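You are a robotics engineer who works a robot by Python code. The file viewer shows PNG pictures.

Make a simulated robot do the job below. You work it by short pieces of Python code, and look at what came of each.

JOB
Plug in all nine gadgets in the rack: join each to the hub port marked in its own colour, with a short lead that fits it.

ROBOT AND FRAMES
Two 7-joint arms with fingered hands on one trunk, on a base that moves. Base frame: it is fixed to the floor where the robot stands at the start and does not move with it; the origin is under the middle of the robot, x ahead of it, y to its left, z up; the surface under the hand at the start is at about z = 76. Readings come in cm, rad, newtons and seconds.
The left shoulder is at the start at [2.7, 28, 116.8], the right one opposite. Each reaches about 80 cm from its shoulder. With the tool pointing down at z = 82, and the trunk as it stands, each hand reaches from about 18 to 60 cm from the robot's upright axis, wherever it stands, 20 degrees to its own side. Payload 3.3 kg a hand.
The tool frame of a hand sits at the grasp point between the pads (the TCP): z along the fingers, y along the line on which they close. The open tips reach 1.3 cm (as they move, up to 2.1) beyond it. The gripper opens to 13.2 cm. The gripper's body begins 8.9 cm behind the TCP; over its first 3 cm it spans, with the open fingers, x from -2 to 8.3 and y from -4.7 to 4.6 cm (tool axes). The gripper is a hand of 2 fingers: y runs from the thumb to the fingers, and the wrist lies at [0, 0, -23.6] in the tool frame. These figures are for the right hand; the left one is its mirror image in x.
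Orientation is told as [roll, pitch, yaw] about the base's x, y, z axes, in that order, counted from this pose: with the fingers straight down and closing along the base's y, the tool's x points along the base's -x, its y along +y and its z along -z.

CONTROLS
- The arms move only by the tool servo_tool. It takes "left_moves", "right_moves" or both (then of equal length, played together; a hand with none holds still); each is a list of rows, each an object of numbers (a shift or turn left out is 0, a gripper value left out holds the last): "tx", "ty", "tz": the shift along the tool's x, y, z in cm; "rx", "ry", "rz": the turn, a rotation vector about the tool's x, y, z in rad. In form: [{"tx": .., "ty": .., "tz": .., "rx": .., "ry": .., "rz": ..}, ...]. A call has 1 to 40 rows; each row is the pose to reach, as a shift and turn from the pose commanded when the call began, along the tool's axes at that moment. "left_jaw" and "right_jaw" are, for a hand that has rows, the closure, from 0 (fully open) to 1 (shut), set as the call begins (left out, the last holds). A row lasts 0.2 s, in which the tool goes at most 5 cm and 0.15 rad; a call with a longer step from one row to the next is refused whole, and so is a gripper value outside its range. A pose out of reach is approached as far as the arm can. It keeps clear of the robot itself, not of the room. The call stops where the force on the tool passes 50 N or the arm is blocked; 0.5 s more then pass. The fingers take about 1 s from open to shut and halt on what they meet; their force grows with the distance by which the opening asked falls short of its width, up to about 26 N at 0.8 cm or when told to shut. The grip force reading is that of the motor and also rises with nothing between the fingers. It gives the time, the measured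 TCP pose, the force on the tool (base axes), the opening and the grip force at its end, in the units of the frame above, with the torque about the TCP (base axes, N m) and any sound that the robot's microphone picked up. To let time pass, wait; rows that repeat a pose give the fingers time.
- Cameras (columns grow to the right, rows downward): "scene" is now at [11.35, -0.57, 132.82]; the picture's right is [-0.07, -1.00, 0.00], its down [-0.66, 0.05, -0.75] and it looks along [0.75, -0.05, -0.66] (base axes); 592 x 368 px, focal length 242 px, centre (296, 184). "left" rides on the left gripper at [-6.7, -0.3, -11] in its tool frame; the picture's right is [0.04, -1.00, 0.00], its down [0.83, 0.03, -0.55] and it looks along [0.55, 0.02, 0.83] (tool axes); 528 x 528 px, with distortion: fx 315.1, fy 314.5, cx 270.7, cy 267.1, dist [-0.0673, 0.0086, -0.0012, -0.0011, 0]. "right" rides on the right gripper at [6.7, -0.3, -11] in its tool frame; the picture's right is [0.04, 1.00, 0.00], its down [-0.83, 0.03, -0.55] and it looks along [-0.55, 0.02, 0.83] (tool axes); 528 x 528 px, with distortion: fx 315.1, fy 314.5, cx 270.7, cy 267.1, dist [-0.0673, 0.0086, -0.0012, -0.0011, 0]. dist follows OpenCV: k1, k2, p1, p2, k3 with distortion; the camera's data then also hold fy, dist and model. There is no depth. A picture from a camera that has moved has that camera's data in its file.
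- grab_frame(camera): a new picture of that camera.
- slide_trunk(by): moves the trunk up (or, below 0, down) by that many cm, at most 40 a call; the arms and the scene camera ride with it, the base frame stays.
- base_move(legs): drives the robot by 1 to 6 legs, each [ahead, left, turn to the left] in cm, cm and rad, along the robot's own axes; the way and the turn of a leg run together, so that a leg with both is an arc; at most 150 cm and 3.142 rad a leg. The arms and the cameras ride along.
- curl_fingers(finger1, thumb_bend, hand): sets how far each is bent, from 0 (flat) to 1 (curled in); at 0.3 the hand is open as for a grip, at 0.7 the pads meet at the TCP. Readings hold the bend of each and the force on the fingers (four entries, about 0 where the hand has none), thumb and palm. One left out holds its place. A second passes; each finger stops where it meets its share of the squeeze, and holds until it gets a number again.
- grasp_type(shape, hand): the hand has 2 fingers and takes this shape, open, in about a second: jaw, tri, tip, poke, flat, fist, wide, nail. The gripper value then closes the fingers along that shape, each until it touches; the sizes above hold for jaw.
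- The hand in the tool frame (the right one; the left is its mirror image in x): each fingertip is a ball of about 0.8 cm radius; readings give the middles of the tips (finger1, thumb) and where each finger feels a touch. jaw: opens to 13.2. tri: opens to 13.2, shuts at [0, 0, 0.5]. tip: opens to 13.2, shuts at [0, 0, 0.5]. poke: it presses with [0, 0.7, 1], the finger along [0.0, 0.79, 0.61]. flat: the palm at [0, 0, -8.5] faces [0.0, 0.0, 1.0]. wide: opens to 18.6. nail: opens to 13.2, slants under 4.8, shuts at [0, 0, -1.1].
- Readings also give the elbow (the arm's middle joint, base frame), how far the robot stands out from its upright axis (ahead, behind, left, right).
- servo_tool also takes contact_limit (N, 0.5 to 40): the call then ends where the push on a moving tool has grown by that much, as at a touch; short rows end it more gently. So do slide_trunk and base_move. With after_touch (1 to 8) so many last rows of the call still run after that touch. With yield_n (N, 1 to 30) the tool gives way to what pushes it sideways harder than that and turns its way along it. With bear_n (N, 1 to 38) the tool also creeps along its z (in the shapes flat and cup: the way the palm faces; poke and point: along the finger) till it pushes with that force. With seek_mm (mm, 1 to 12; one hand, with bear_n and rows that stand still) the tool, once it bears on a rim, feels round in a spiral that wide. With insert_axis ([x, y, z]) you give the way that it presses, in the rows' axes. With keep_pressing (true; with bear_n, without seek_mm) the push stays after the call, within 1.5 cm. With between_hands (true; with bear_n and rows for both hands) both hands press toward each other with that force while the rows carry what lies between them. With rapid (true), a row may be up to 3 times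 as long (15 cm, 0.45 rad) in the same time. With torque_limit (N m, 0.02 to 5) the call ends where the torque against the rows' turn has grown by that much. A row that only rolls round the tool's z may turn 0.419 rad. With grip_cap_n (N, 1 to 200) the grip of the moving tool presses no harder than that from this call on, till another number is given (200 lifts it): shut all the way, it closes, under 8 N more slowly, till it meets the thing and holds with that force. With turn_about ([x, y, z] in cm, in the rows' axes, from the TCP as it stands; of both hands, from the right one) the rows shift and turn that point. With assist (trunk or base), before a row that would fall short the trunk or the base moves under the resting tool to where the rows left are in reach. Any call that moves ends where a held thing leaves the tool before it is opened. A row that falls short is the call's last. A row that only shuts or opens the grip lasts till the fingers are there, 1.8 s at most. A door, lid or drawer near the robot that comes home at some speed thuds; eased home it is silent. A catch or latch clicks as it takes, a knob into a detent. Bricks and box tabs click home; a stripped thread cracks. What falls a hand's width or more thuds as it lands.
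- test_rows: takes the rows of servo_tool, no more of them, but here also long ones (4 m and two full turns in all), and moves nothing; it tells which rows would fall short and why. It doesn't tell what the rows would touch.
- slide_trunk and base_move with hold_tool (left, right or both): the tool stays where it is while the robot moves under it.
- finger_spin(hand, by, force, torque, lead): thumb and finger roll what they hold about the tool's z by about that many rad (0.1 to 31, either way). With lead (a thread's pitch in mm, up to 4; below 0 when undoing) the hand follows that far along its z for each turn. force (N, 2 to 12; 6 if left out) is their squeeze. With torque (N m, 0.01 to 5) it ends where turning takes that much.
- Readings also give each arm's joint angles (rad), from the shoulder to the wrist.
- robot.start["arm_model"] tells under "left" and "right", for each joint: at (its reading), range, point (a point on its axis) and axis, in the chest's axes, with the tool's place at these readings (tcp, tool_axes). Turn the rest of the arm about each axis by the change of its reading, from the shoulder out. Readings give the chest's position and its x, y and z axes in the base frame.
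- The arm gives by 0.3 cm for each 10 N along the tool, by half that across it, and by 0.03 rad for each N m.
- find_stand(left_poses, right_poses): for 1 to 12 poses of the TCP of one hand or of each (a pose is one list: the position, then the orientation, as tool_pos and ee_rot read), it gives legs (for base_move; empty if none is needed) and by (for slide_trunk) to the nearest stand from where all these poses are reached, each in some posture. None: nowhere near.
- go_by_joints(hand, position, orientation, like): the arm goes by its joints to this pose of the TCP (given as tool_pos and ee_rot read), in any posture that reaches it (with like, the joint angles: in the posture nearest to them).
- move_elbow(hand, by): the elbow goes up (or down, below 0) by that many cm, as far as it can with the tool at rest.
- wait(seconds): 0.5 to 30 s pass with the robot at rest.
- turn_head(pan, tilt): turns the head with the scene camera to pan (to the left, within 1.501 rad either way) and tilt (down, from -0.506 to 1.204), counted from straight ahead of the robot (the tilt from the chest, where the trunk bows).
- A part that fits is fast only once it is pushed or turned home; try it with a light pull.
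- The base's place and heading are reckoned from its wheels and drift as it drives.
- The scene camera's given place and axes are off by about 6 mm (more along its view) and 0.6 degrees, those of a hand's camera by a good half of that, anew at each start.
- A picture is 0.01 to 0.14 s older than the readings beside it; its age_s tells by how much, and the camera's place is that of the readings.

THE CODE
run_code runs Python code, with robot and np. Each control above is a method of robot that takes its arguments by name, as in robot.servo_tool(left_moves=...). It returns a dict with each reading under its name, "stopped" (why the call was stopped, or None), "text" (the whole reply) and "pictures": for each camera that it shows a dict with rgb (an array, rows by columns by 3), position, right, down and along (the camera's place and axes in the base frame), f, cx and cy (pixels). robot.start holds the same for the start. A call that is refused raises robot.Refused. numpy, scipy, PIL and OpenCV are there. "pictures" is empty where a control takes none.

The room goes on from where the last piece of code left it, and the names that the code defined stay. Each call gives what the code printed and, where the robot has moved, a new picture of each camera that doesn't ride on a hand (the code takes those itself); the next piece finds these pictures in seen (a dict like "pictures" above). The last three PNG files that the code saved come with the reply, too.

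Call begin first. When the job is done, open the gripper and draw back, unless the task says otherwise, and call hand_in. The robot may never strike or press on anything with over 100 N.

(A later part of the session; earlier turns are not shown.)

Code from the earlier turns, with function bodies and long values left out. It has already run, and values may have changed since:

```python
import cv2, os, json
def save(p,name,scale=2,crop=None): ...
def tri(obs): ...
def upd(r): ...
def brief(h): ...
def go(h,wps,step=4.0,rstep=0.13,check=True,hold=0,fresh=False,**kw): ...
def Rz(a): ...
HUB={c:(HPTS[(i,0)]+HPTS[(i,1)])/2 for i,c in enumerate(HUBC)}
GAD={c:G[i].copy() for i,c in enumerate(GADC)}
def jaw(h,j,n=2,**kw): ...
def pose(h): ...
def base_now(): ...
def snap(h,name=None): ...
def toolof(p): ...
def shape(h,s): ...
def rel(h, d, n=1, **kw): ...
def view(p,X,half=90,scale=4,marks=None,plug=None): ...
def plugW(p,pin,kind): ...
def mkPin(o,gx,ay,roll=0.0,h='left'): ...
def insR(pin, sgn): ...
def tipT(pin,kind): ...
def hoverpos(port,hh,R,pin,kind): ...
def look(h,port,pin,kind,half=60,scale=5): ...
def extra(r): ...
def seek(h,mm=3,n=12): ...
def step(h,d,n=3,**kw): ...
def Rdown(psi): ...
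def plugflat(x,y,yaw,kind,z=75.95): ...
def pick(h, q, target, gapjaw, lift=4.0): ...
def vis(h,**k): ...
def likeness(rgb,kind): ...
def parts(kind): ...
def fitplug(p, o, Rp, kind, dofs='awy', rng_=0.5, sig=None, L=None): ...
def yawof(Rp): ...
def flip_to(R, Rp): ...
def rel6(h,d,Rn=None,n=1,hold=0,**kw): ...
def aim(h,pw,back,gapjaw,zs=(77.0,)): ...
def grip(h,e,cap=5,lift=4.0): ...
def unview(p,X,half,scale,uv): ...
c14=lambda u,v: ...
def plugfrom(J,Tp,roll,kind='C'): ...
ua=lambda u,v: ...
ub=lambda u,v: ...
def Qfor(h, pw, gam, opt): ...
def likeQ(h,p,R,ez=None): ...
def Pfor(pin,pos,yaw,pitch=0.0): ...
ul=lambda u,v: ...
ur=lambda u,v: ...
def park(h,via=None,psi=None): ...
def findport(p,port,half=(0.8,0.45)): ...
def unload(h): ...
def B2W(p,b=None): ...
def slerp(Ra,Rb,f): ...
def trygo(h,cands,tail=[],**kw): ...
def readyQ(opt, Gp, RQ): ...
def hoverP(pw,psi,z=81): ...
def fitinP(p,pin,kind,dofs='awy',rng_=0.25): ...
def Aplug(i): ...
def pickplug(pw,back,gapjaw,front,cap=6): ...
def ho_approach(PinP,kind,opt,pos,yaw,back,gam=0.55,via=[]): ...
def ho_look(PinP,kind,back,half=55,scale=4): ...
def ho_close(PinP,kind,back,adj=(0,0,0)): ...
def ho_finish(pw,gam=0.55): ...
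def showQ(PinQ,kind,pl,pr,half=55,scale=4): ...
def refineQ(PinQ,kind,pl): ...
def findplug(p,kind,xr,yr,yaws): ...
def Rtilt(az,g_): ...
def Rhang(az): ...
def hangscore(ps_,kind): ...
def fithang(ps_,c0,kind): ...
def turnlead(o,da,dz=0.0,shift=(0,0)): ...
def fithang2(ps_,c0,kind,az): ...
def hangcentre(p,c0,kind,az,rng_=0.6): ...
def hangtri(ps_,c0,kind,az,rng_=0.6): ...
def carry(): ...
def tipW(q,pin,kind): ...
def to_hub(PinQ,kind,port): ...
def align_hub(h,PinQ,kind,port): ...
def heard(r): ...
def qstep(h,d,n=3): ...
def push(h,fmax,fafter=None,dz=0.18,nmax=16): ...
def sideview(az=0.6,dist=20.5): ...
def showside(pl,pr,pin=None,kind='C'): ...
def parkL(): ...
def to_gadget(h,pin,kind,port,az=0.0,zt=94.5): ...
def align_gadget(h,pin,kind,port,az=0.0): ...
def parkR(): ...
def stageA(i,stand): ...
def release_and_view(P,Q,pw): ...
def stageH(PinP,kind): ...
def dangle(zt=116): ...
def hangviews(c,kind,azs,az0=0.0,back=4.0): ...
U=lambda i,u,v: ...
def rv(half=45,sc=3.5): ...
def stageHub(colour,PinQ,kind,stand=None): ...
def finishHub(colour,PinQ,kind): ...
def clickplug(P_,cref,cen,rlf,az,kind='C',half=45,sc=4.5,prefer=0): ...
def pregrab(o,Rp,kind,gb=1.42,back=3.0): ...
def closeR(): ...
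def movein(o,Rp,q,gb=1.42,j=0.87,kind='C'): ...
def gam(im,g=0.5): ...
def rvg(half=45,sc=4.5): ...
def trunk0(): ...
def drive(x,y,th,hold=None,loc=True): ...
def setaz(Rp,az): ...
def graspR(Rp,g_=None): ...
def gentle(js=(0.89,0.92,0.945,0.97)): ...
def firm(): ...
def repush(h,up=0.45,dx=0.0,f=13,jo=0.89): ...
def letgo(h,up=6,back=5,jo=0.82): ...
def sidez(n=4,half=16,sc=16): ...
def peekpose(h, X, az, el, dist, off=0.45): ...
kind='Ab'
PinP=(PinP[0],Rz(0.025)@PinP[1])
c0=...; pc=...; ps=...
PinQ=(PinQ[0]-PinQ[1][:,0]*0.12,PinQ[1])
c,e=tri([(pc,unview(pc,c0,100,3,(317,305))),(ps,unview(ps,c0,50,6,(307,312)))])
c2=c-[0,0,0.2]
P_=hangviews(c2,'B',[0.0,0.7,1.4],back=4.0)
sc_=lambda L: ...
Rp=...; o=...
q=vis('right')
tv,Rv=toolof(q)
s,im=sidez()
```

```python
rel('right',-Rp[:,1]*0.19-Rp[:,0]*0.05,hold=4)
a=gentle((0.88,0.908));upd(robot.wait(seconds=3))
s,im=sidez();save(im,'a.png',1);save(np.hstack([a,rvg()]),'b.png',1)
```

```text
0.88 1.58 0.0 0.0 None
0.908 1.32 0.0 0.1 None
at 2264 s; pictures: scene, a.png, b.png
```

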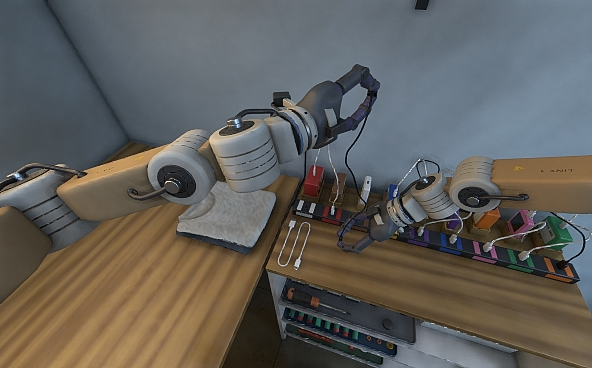

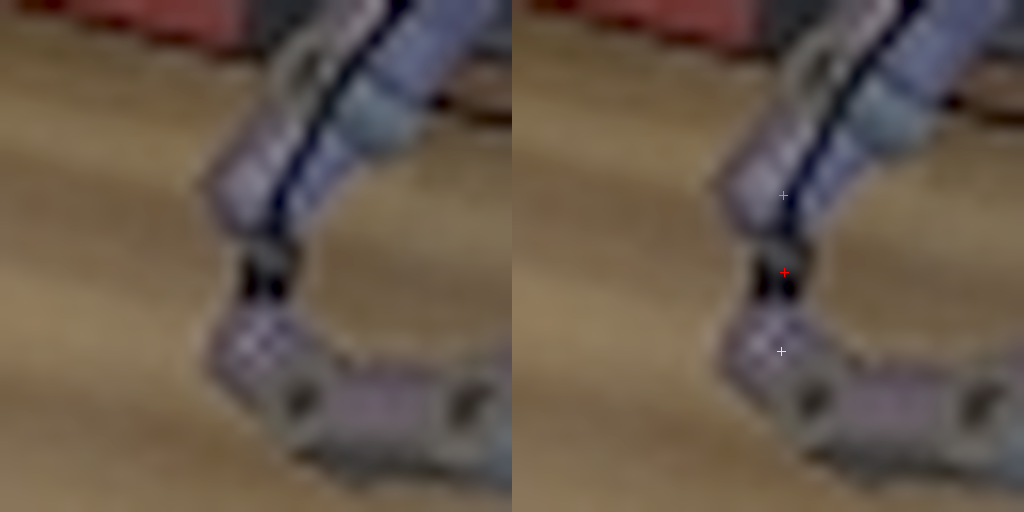

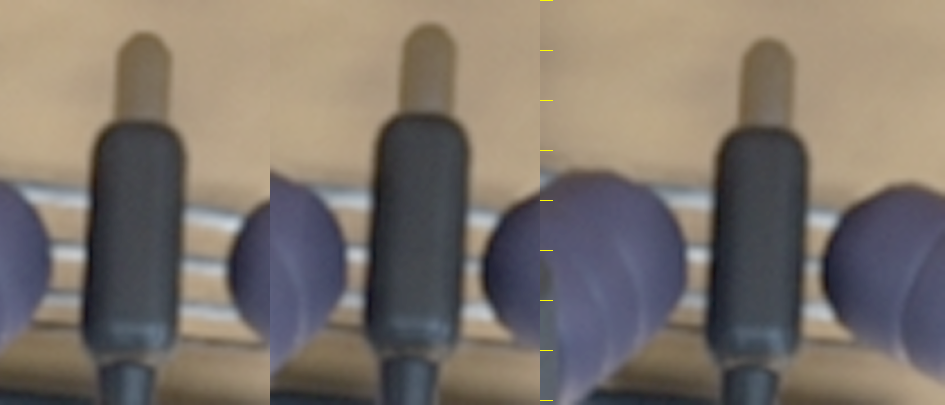

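```python
upd(robot.wait(seconds=12));a=rvg()[:,70:340]
b=gentle((0.955,1.0));save(np.hstack([a,b]),'b.png',1.2)
```

```text
0.955 1.08 0.3 0.4 [[0.06, 0.42, 0.34], [0.06, -0.51, 0.27]]
1.0 0.56 1.1 1.0 [[0.03, 0.53, 0.39], [0.02, -0.5, 0.38]]
at 2280 s; pictures: scene, b.png
```

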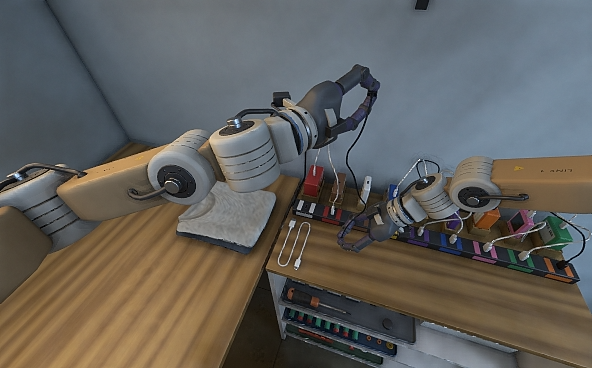

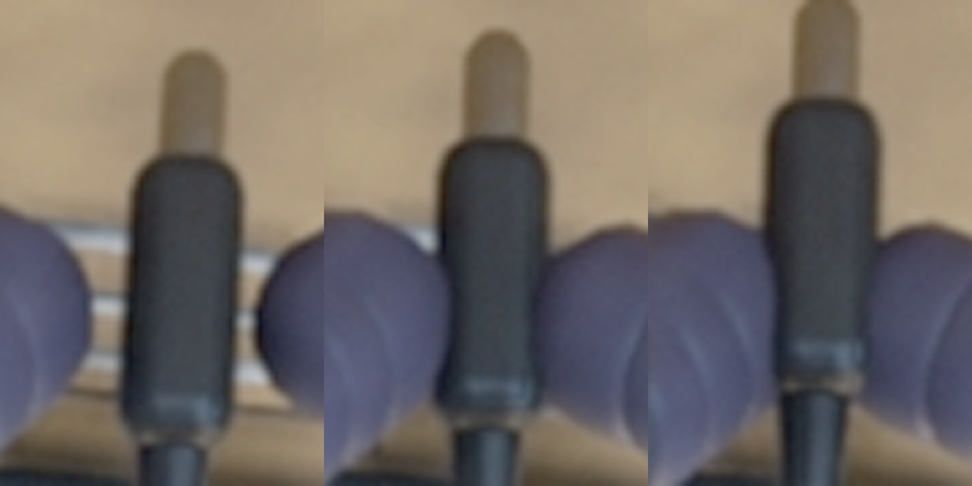

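```python
s,im=sidez();save(im,'a.png',1);a=rvg();save(np.hstack([a,firm()]),'b.png',1)
```

```text
0.29 [[0.01, 0.38, 0.41], [-0.05, -0.45, 0.41]] [6.0, 0.1, 0.0, 0.0, 6.0, 0.1]
0.3 [[0.02, 0.39, 0.38], [-0.06, -0.5, 0.25]] [18.8, 0.0, 0.0, 0.1, 18.8, 0.0]
at 2288 s; pictures: scene, a.png, b.png
```

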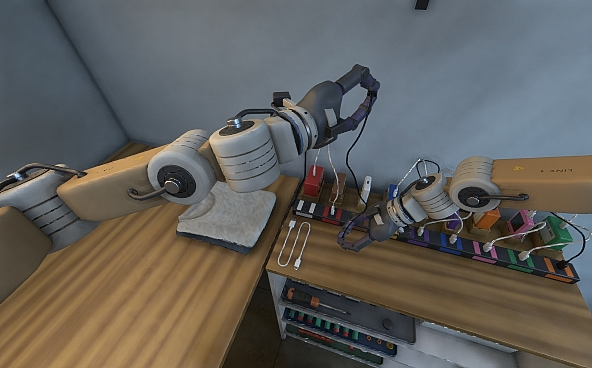

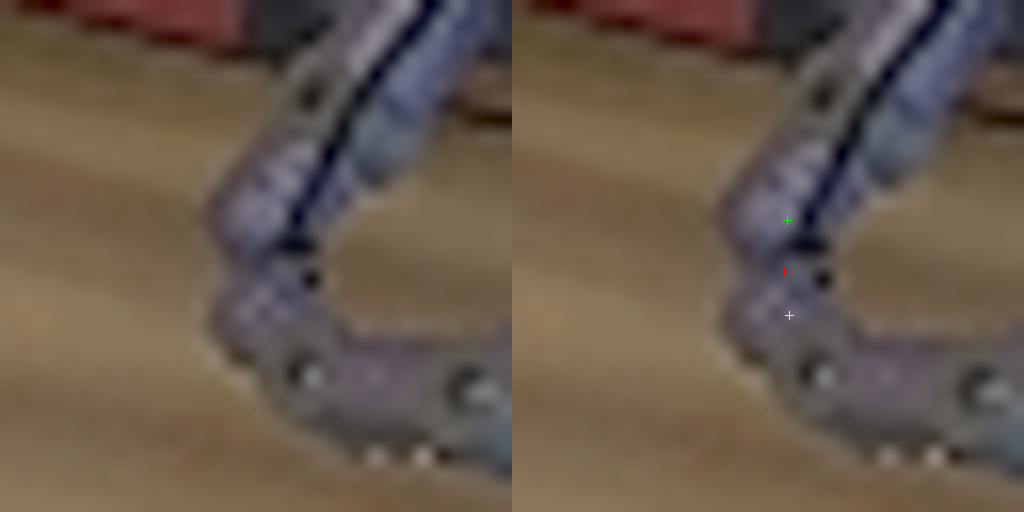

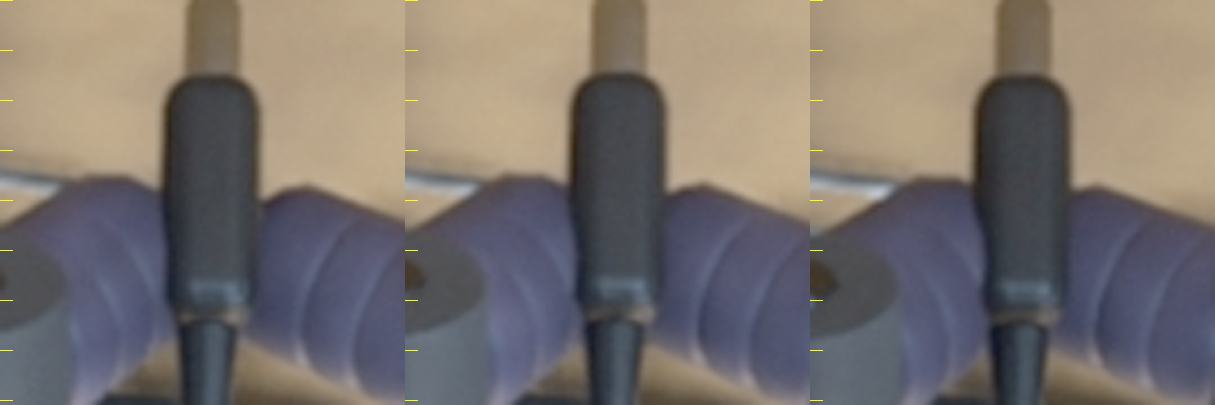

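```python
trunk0()
PinQ,ent,ims=stageHub('brown',PinQ,kind)
print(ent,PinQ);save(rvg(),'b.png',1);save(gam(np.hstack(ims),0.55),'a.png',1)
```

```text
trunk -1.6000000000000014
W corr [-0.096 -0.431 -0.009] [('scene', 193), ('left', 111), ('right', 84)]
base [ 7.107  7.682 -0.005]
refine dy 0.02 slope 0.04 a [-0.523 -0.014  0.852]
tip-port [-0.115 -0.031  0.423] axis [-0.    -0.001 -1.   ] fit (65, 0.10962630858014626)
[z 81.26 F -0.2 0.1 -0.1] [z 81.18 F 0.5 0.3 0.6] [z 81.11 F -0.5 0.5 2.9] [z 81.00 F -0.6 1.4 4.6] [z 80.81 F -1.6 1.2 7.4] 
tip-port [-0.106 -0.024 -0.12 ] axis [ 0.001 -0.002 -1.   ] fit (51, 0.15376184983500163)
True (array([-0.733, -0.006,  1.429]), array([[-0.523,  0.852, -0.007],
       [-0.014,  0.   ,  1.   ],
       [ 0.852,  0.523,  0.012]]))
at 2312 s; pictures: scene, b.png, a.png
```

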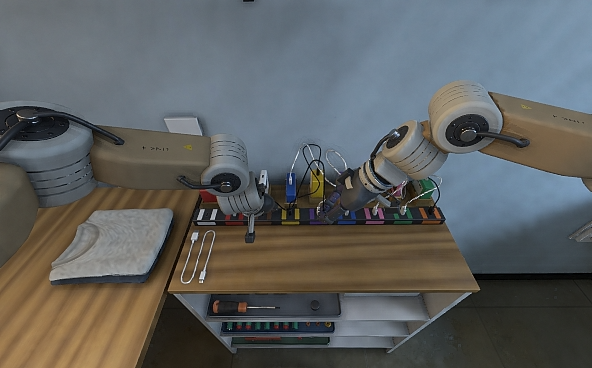

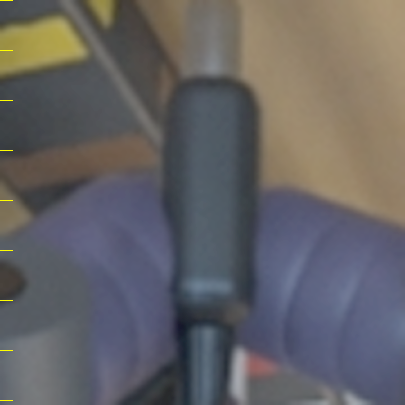

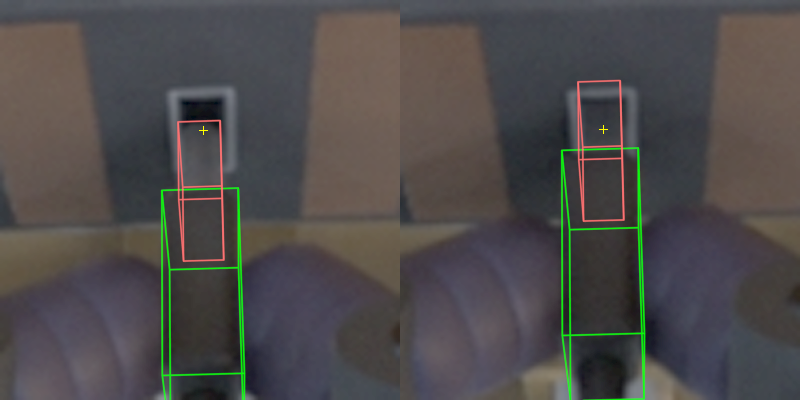

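```python
port=HUB['brown']
sn=push('left',13,16);d,im,q=look('left',port,PinQ,kind,50,4)
r=upd(robot.wait(seconds=0.5));print(r.get('left_touch'),r['left_finger forces'])
save(gam(np.hstack([im,view(q,port+[0,0,0.7],50,4)]),0.55),'a.png',1)
```

```text
[z 80.76 F -0.9 0.7 9.5] [z 80.69 F -0.6 0.5 10.6] [z 80.62 F -0.7 1.3 12.7] [z 80.34 F -1.2 0.9 10.2 ['heard: snap']] [z 80.22 F -2.6 1.6 13.2] [z 80.20 F -0.3 1.6 14.7] [z 80.13 F -0.9 1.0 19.4] 
tip-port [-0.152  0.017 -0.898] axis [ 0.011  0.001 -1.   ] fit (54, 0.13313900697495062)
[[-0.02, 0.51, 0.36], [-0.03, -0.23, 0.31]] [29.1, 0.0, 0.0, 0.1, 30.6, 0.1]
at 2318 s; pictures: scene, a.png
```

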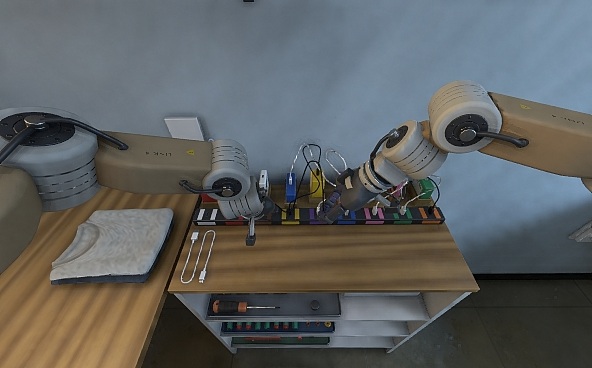

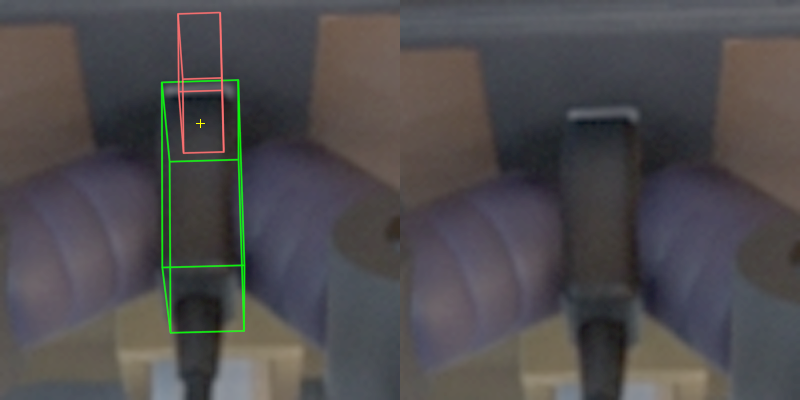

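```python
q0,q=repush('left',0.4,-0.15,f=15,jo=0.88)
ims=[gam(view(x,port+[0,0,0.3],30,6),0.55) for x in(q0,q)]
for i in range(3):
    r,F=qstep('left',[-0.12,0,-0.02])
    if F[0]>4: break
ims.append(gam(view(snap('left'),port+[0,0,0.3],30,6),0.55))
save(np.hstack(ims),'a.png',1)
```

```text
step [0.  0.  0.8] pos [59.302 17.665 80.23 ] F [0.59, 0.03, 4.82] M [-0.07, 0.01, -0.01] [] 
step [0.    0.    0.241] pos [59.272 17.685 80.27 ] F [2.0, -0.27, -0.82] M [-0.01, -0.04, -0.02] [] 
0.28 [[-0.01, 0.53, 0.52], [0.0, -0.29, 0.4]] [24.6, 0.0, 0.0, 0.0, 23.5, 0.0]
[z 80.74 F -0.2 -1.0 0.6] [z 80.72 F -0.9 -1.1 5.7] [z 80.69 F -0.2 -0.8 8.4] [z 80.75 F -0.9 -0.5 12.8] [z 80.74 F -0.5 -0.3 15.5] 
sank 0.020000000000010232
[z 80.73 F 1.0 -0.1 15.2] [z 80.66 F 3.6 -0.5 15.0] [z 80.64 F 4.3 -0.4 16.8]
at 2329 s; pictures: scene, a.png
```

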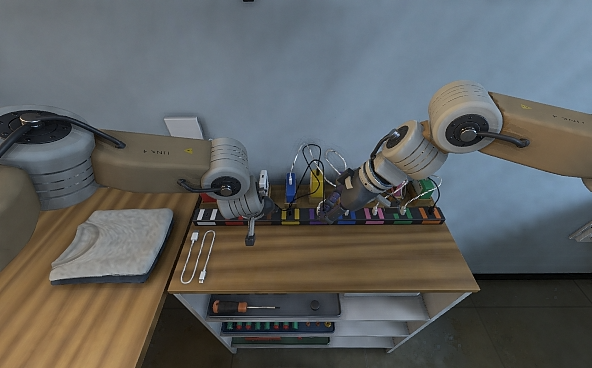

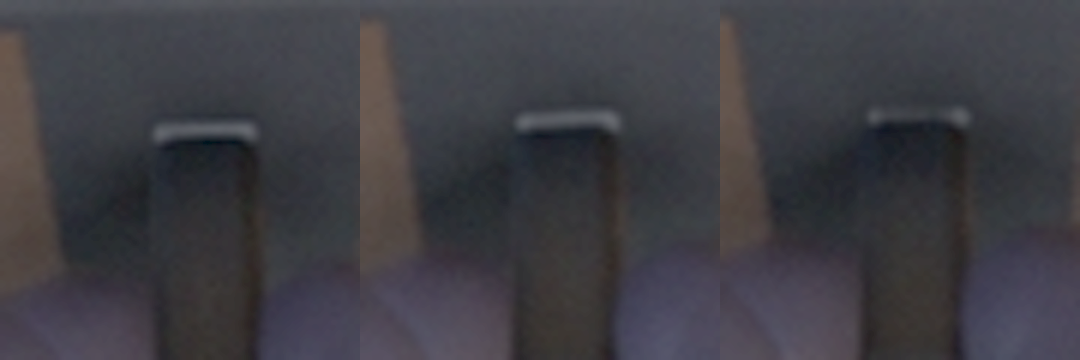

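```python
for i in range(3):
    r,F=qstep('left',[0.1,0,0])
    if F[0]<1.5: break
letgo('left',up=4,back=7,jo=0.84)
save(gam(view(snap('left'),port,50,5),0.6),'b.png',1)
pl,pr=sideview()
for h in('right','left'):
    p_,R_=pose(h);assert trygo(h,[[(p_+[0,1,9],R_)]],step=2)
pl,pr=snap('left'),snap('right')
PinR=mkPin([1.35,-0.05,1.7],0.7,0.0,h='right')
save(gam(showside(pl,pr,PinR,'B'),0.6),'a.png',1)
```

```text
[z 80.64 F 4.1 -0.4 17.4] [z 80.64 F 2.2 -0.2 17.5] [z 80.63 F 0.3 -0.2 17.5] step [0.  0.  0.8] pos [59.071 17.631 80.66 ] F [2.23, -0.34, 1.76] M [-0.05, -0.02, 0.02] [] 
left t 2338.5 pos [54.38, 19.28, 90.69] rot [0.012, 0.552, -3.107] F [0.2, 0.2, 0.6] gap 2.24 gf 0.0 stop None
at 2348 s; pictures: scene, b.png, a.png
```

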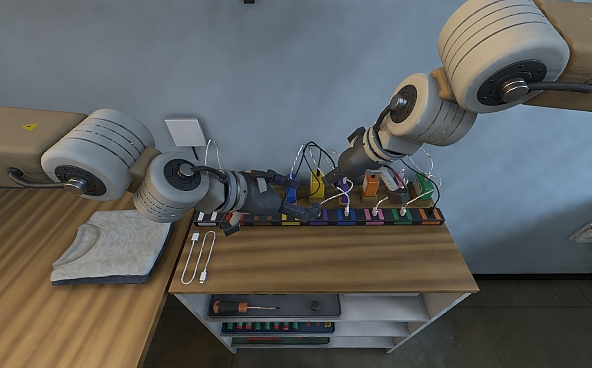

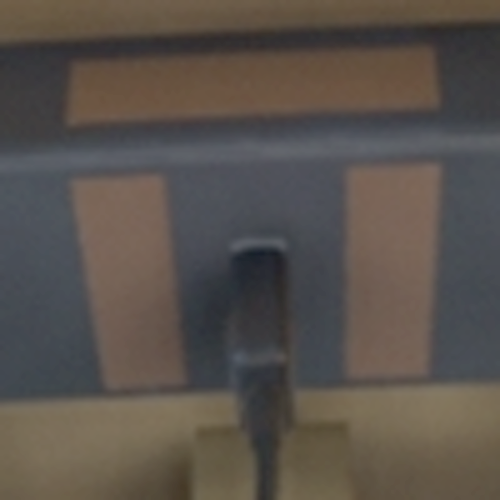

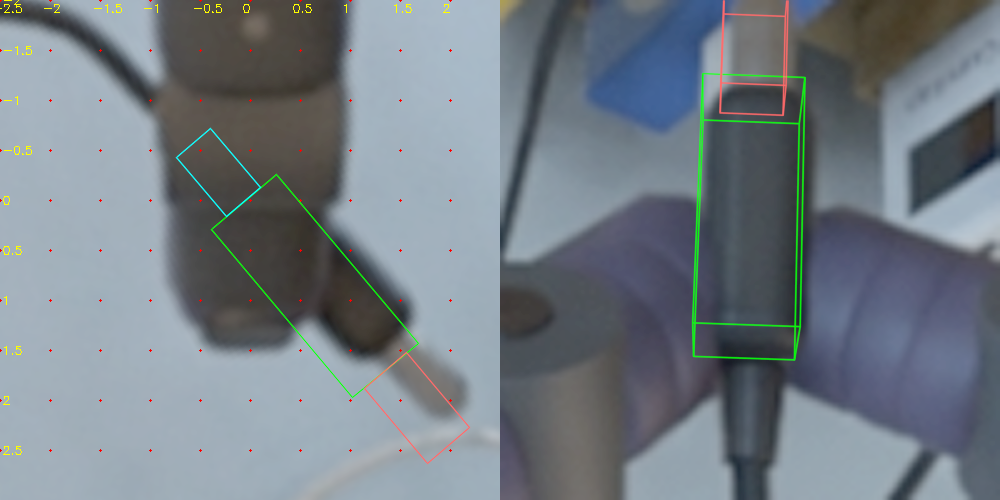

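```python
PinR=mkPin([1.42,0.0,1.46],0.73,0.0,h='right')
save(gam(showside(pl,pr,PinR,'B'),0.6),'b.png',1)
parkL()
AZ=0.45;RI=Rz(AZ)@insR(PinR,1)
p_,R_=pose('right');assert trygo('right',[[(np.array([54,6,98.]),slerp(R_,RI,0.3))]],step=2,rstep=0.1)
port=GAD['brown'];drive(5.3,18.5,0.33,hold='right')
assert trygo('right',[[(np.array([56,17,96.]),slerp(pose('right')[1],RI,0.7)),(np.array([60,21.5,94.]),RI)]],step=2,rstep=0.1)
q=snap('right');save(q['rgb'],'a.png',1.4)
```

```text
W corr [-0.018  0.35   0.008] [('scene', 218), ('left', 86), ('right', 122)]
base [ 5.062 18.47   0.341]
at 2361 s; pictures: scene, b.png, a.png
```

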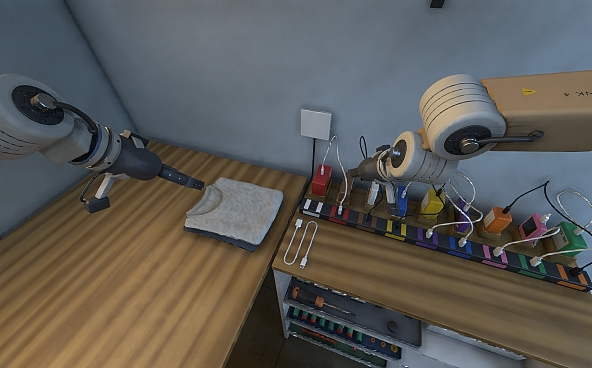

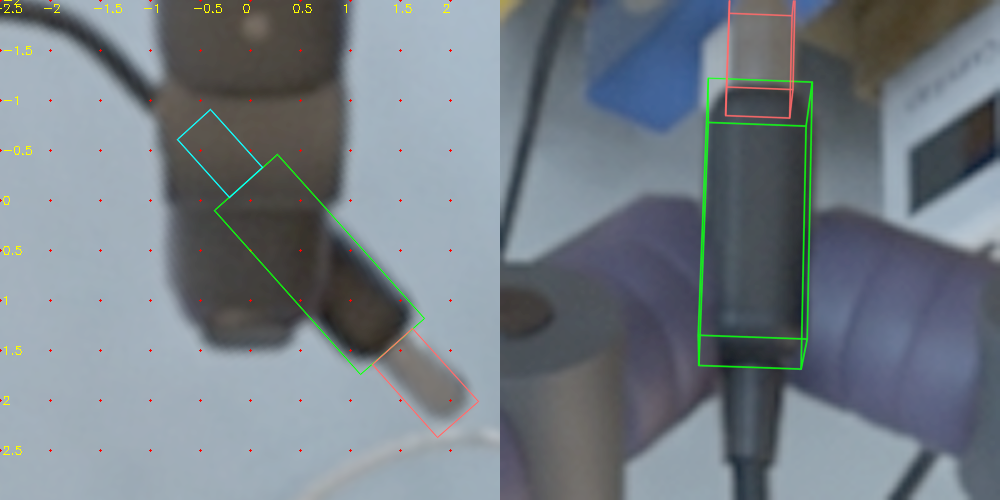

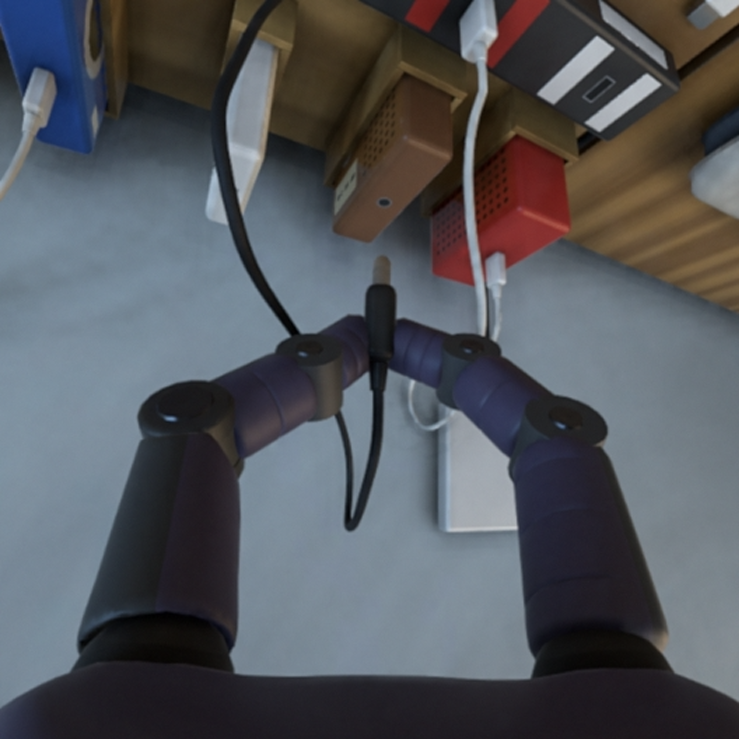

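```python
hp=lambda hh:hoverpos(port,hh,RI,PinR,'B')
assert trygo('right',[[(hp(5)+[-2.5,-1.5,0],RI),(hp(3.2),RI),(hp(1.6),RI)]],tail=[(hp(-1.2),RI)],step=1.2,rstep=0.1,contact_limit=4)
q=snap('right');save(np.hstack([view(q,port+[0,0,0.7],66,4,[(port,(255,255,0))],plugW(q,PinR,'B')),q['rgb']]),'a.png',1)
```

```text
at 2366 s; pictures: scene, a.png
```

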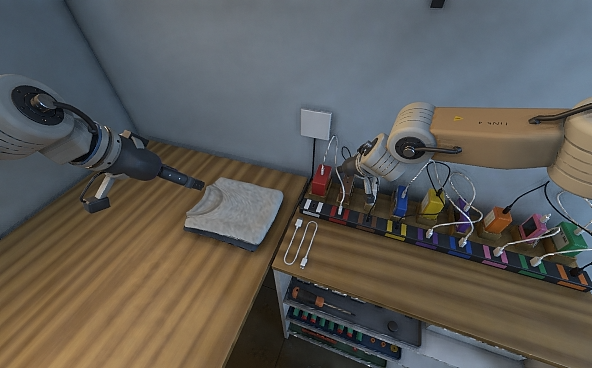

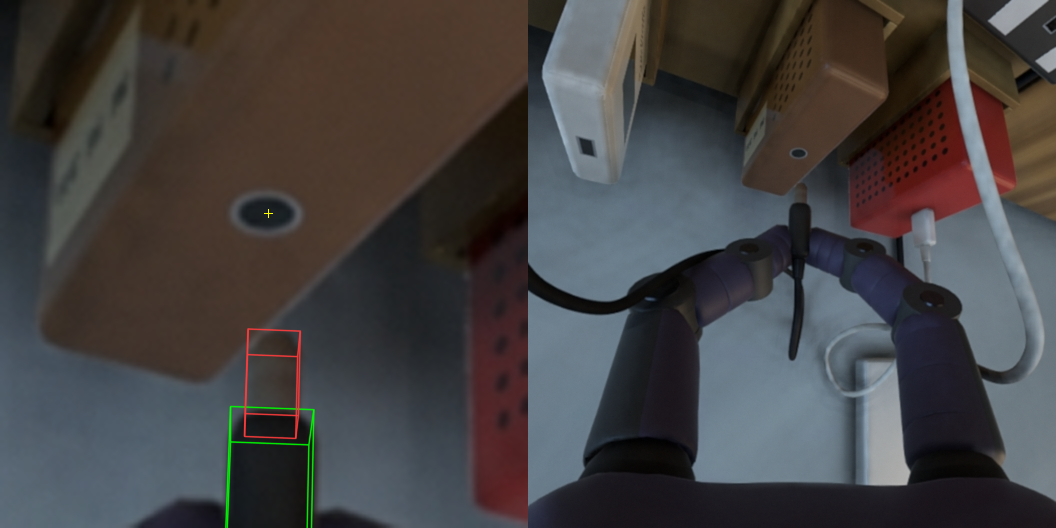

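```python
Xp,im=align_gadget('right',PinR,'B',port,az=AZ)
q=snap('right');d=tipW(q,PinR,'B')-Xp
if np.linalg.norm(d[:2])>0.08: rel('right',[-d[0]*0.7,-d[1]*0.7,0],hold=3)
push('right',4,dz=0.15)
q=snap('right');print(tipW(q,PinR,'B')-Xp)
save(gam(np.hstack([im,view(q,Xp+[0,0,0.7],50,4)]),0.7),'a.png',1)
```

```text
port [ 0.011 -0.023 -0.001] (np.float64(0.56), np.float64(0.54))
port [-0.003  0.103  0.068] (np.float64(0.5), np.float64(0.54))
tip-port [0.06  0.075 0.532]
[z 86.22 F -0.2 0.4 0.1] [z 85.91 F 0.2 0.0 -0.3] [z 85.88 F 0.4 0.5 0.3] [z 85.88 F 0.8 0.2 2.7] [z 85.71 F 1.5 -0.5 4.1] 
[-0.202 -0.066 -0.167]
at 2373 s; pictures: scene, a.png
```

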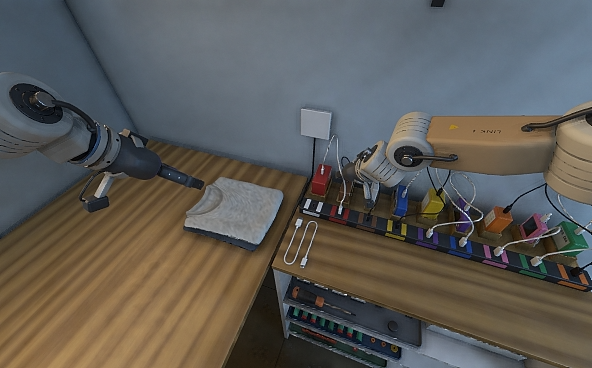

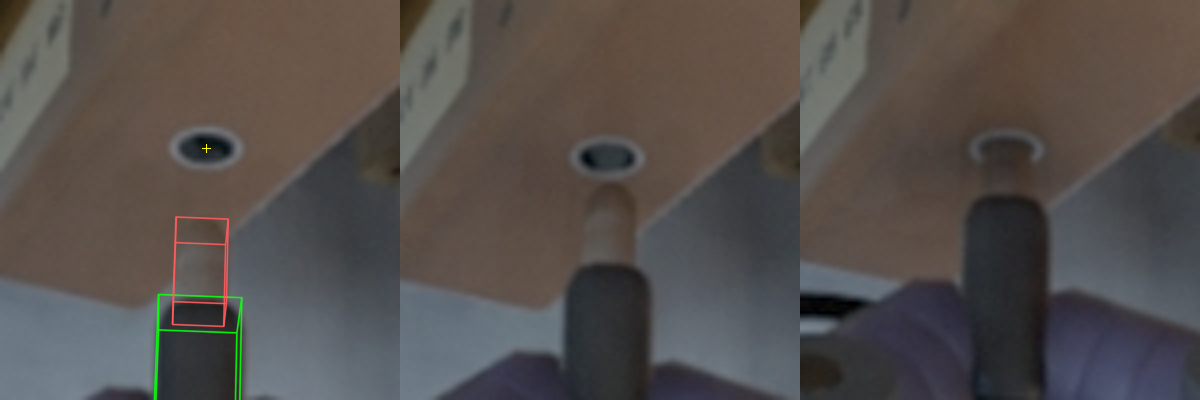

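```python
sn=push('right',15,14,dz=0.16)
q=snap('right');print(sn,tipW(q,PinR,'B')-Xp)
r=upd(robot.wait(seconds=0.5));print(r.get('right_touch'),r['right_finger forces'],r['right_finger_gap'])
save(gam(np.hstack([view(q,Xp+[0,0,0.7],50,4,None,plugW(q,PinR,'B')),view(q,Xp+[0,0,0.7],50,4),view(q,Xp+[0,0,0.3],25,8)]),0.6),'a.png',1)
```

```text
[z 85.61 F 1.7 0.4 5.0] [z 85.47 F 2.2 0.2 6.4] [z 85.51 F 1.4 0.4 7.8] [z 85.48 F 1.7 0.1 9.3] [z 85.26 F 1.2 -0.2 11.8] [z 85.22 F 2.1 0.9 14.2] [z 85.30 F 0.6 -0.3 16.5] 
False [ 0.264 -0.003 -0.669]
[[0.05, 0.38, 0.3], [0.01, -0.47, 0.28]] [21.1, 0.0, 0.0, 0.0, 21.9, 0.0] 0.32
at 2378 s; pictures: scene, a.png
```

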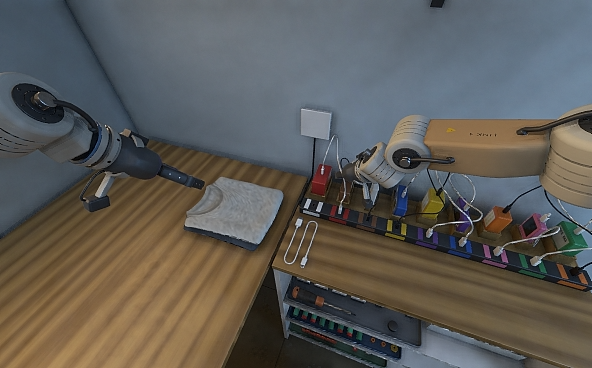

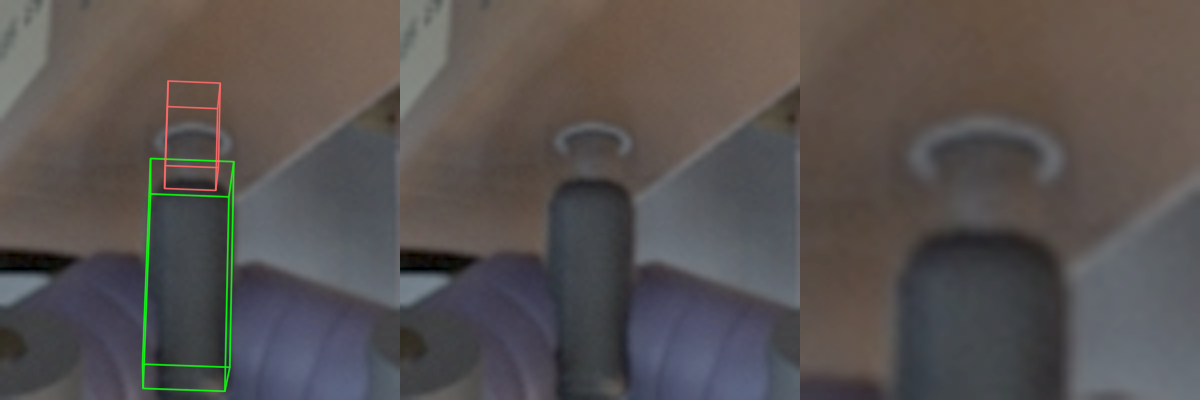

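```python
u=np.array([np.cos(AZ),np.sin(AZ),0])
qstep('right',[0,0,0.55]);ims=[]
for i in range(4):
    r,F=qstep('right',-u*0.14)
    if F@u>2.5: break
print();q=snap('right');print(tipW(q,PinR,'B')-Xp);ims.append(view(q,Xp+[0,0,0.7],50,4,None,plugW(q,PinR,'B')))
sn=False
for i in range(12):
    r,F=qstep('right',[0,0,-0.16]-u*0.02);sn=sn or heard(r)
    if F[2]>14: break
q=snap('right');print(sn,tipW(q,PinR,'B')-Xp);ims+=[view(q,Xp+[0,0,0.7],50,4),view(q,Xp+[0,0,0.3],25,8)]
save(gam(np.hstack(ims),0.6),'a.png',1)
```

```text
[z 85.36 F 0.7 0.4 7.7] [z 85.30 F 1.3 1.1 6.6] [z 85.41 F 2.1 0.7 6.8] [z 85.38 F 2.6 0.4 7.4] [z 85.33 F 2.2 1.4 6.3] 
[-0.214 -0.188 -0.54 ]
[z 85.38 F 2.9 1.4 9.0] [z 85.23 F 3.1 1.9 9.1] [z 85.10 F 3.3 1.6 10.1 ['heard: snap']] [z 85.05 F 3.6 2.5 12.2] [z 85.03 F 4.8 2.5 14.8] True [-0.197 -0.155 -1.068]
at 2385 s; pictures: scene, a.png
```

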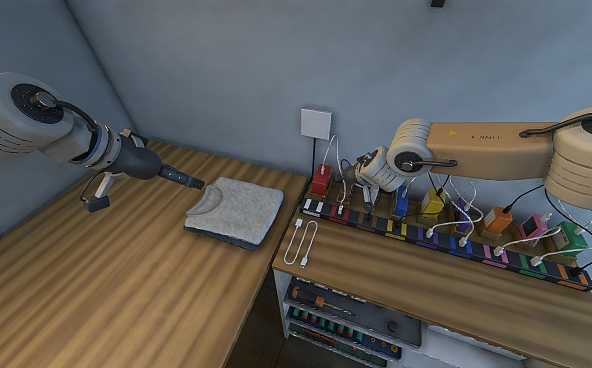

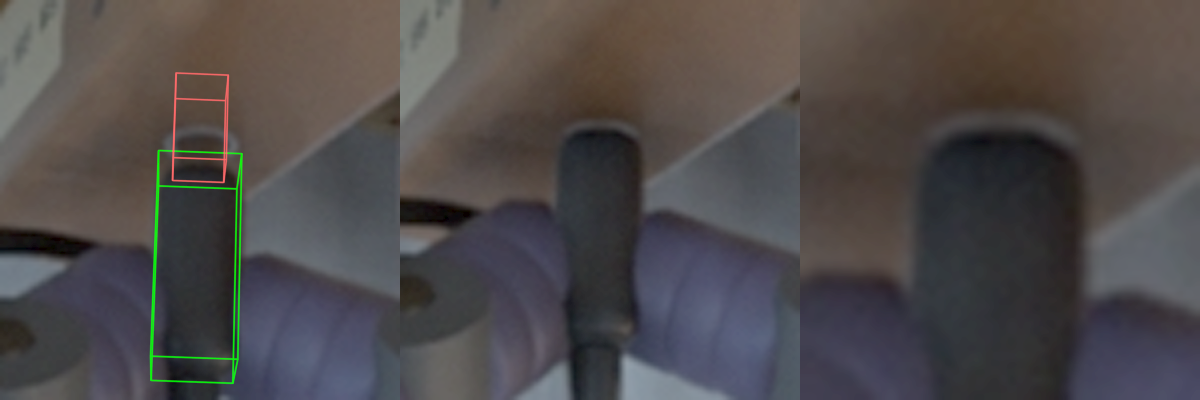

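```python
for i in range(3):
    r,F=qstep('right',u*0.12+[0,0,-0.05])
    if F@u<3: break
print();q=snap('right');a=view(q,Xp+[0,0,0.3],33,8)
for i in range(3):
    r,F=qstep('right',u*0.1+[0,0,0.3])
    if F[2]<3: break
unload('right');jaw('right',0.85,n=3)
q=snap('right');save(gam(np.hstack([a,view(q,Xp+[0,0,0.3],33,8),q['rgb']]),0.65),'a.png',1)
```

```text
[z 84.94 F 4.0 2.2 16.7] [z 84.93 F 2.7 1.1 17.4] 
[z 84.89 F -0.5 -0.6 13.2] [z 84.94 F -1.0 -0.9 7.3] [z 85.07 F -2.0 -0.0 3.5] step [0.    0.    0.173] pos [67.462 25.268 85.12 ] F [-0.19, 0.11, -0.65] M [0.0, 0.02, 0.0] []
at 2391 s; pictures: scene, a.png
```

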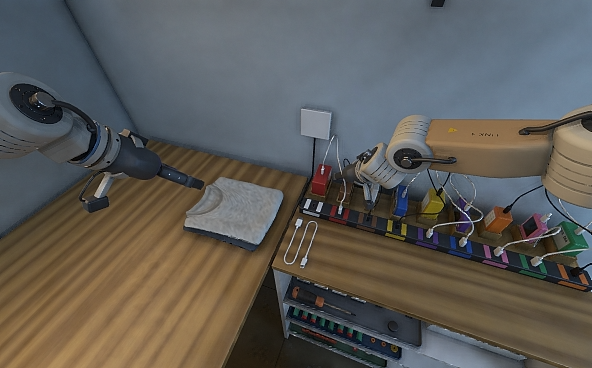

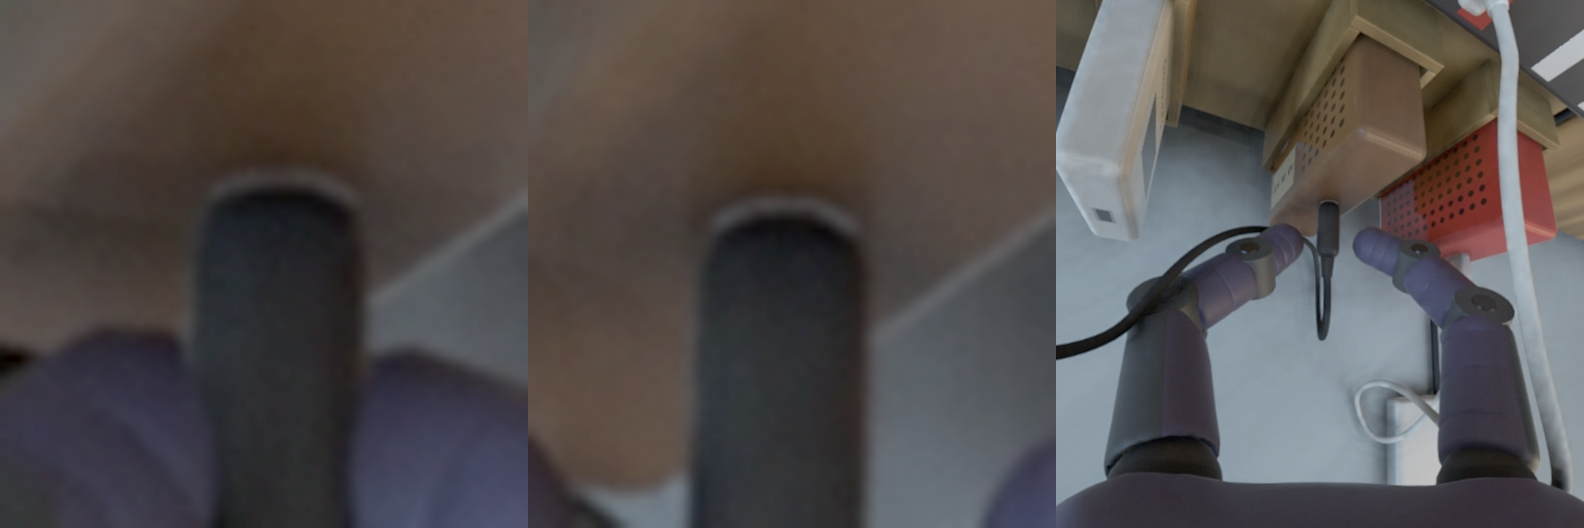

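```python
p_,R_=pose('right')
go('right',[(p_-R_[:,2]*3,R_),(p_-R_[:,2]*8+[0,-1,0.5],R_)],step=1.0,hold=2,fresh=True,contact_limit=3);brief('right')
q1=snap('right');p_,R_=pose('right')
go('right',[(p_-R_[:,2]*5+[-1,-1,1],R_)],step=1.0,hold=2,fresh=True,contact_limit=3);brief('right')
q=snap('right');s=snap('scene')
save(np.hstack([q1['rgb'],q['rgb'],cv2.resize(view(s,[63,25,88],44,6),(528,528))]),'a.png',1)
```

```text
right t 2395.1 pos [61.81, 23.13, 91.61] rot [0.0, -0.725, 0.474] F [-0.8, -0.4, 0.8] gap 2.0 gf 0.0 stop None
right t 2398.5 pos [57.77, 20.56, 96.64] rot [0.001, -0.724, 0.474] F [-0.2, -0.2, 0.0] gap 2.0 gf 0.0 stop None
at 2398 s; pictures: scene, a.png
```

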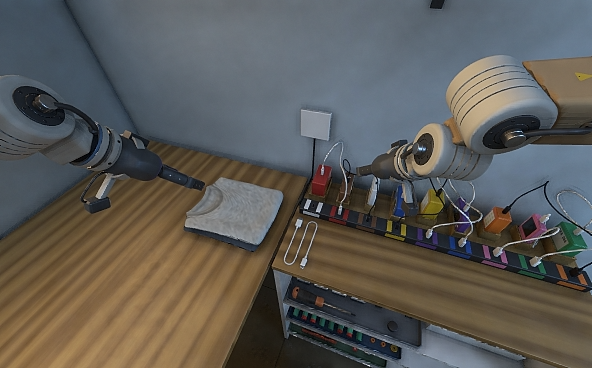

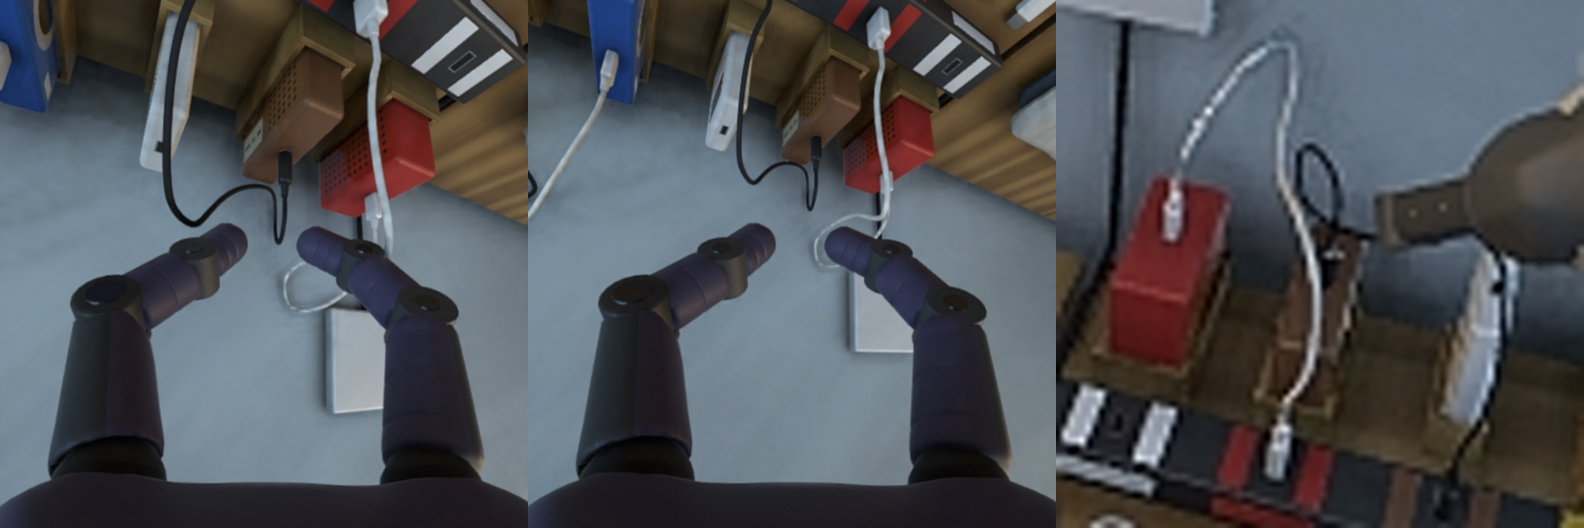

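```python
p_,R_=pose('right');assert trygo('right',[[(p_+[-4,-2,2],Rtilt(0.4,0.4))]],step=2)
parkR();trunk0()
drive(5.0,19,0.55)
shape('right','nail');jaw('right',0.82)
pw=Aplug(1);kind=pw[2];hoverP(pw,yawof(pw[1]))
p=snap('right');pw=findplug(p,kind,(pw[0][0]-1.5,pw[0][0]+1.5),(pw[0][1]-1.5,pw[0][1]+1.5),yawof(pw[1])+np.arange(-0.3,0.31,0.1))
save(np.hstack([gam(view(p,pw[0],88,3,None,pw),0.7),p['rgb']]),'a.png',1)
```

```text
trunk -0.9000000000000021
W corr [0.122 0.158 0.   ] [('scene', 174), ('left', 52), ('right', 105)]
base [ 5.227 19.097  0.547]
find score 37.6 of 38.5 [54.65 35.25 76.34] 0.0
at 2411 s; pictures: scene, a.png
```

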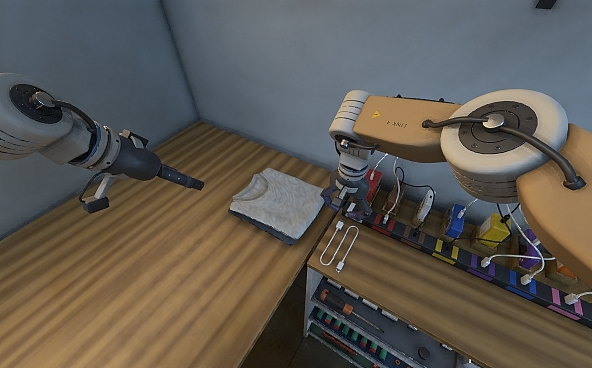

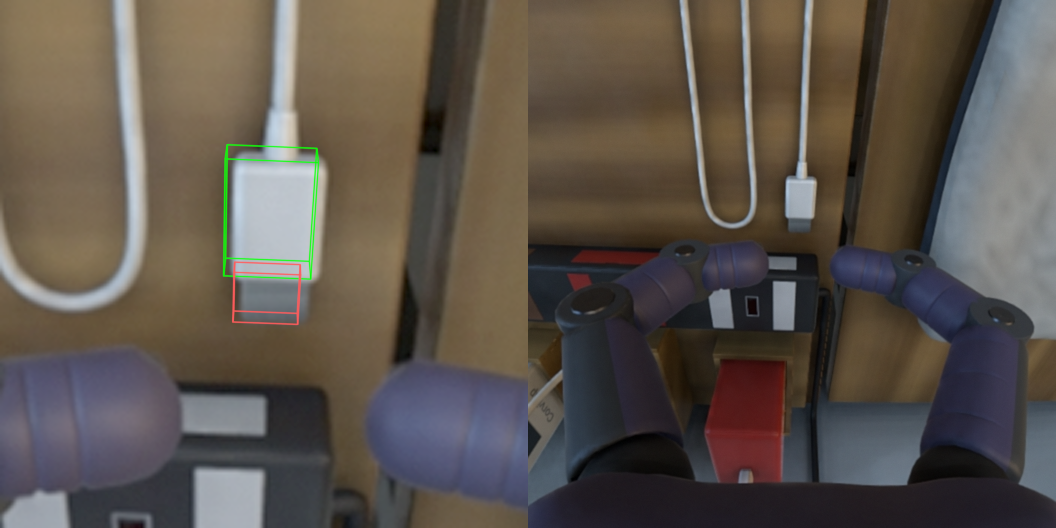

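```python
PinP,im=pickplug(pw,0.62,0.83,False)
PinP=(PinP[0]+[-0.05,0,0],PinP[1]);print(PinP);save(gam(im,0.8),'a.png',1);save(snap('right')['rgb'],'b.png',1)
```

```text
aim err [-0.003 -0.057] z 76.95 yaw err 0.005
touch z 75.78 gap 1.19 [[0.03, 0.6, -1.07], [0.06, -0.91, -1.07]] [5.3, 0.0, 0.1, 0.1, 5.1, 0.0] []
lifted gap 1.19 tips [[-0.01, 1.21, -1.13], [0.01, -1.6, -1.19]] [[0.05, 0.6, -0.95], [-0.02, -0.84, -1.07]] [5.0, 0.0, 0.0, 0.0, 4.9, 0.0] []
in P [-0.508 -0.069 -0.67 ] yaw 3.1359672452188105
(array([-0.558, -0.069, -0.67 ]), array([[-1.   ,  0.006,  0.   ],
       [ 0.006,  1.   ,  0.   ],
       [ 0.   ,  0.   , -1.   ]]))
at 2423 s; pictures: scene, a.png, b.png
```

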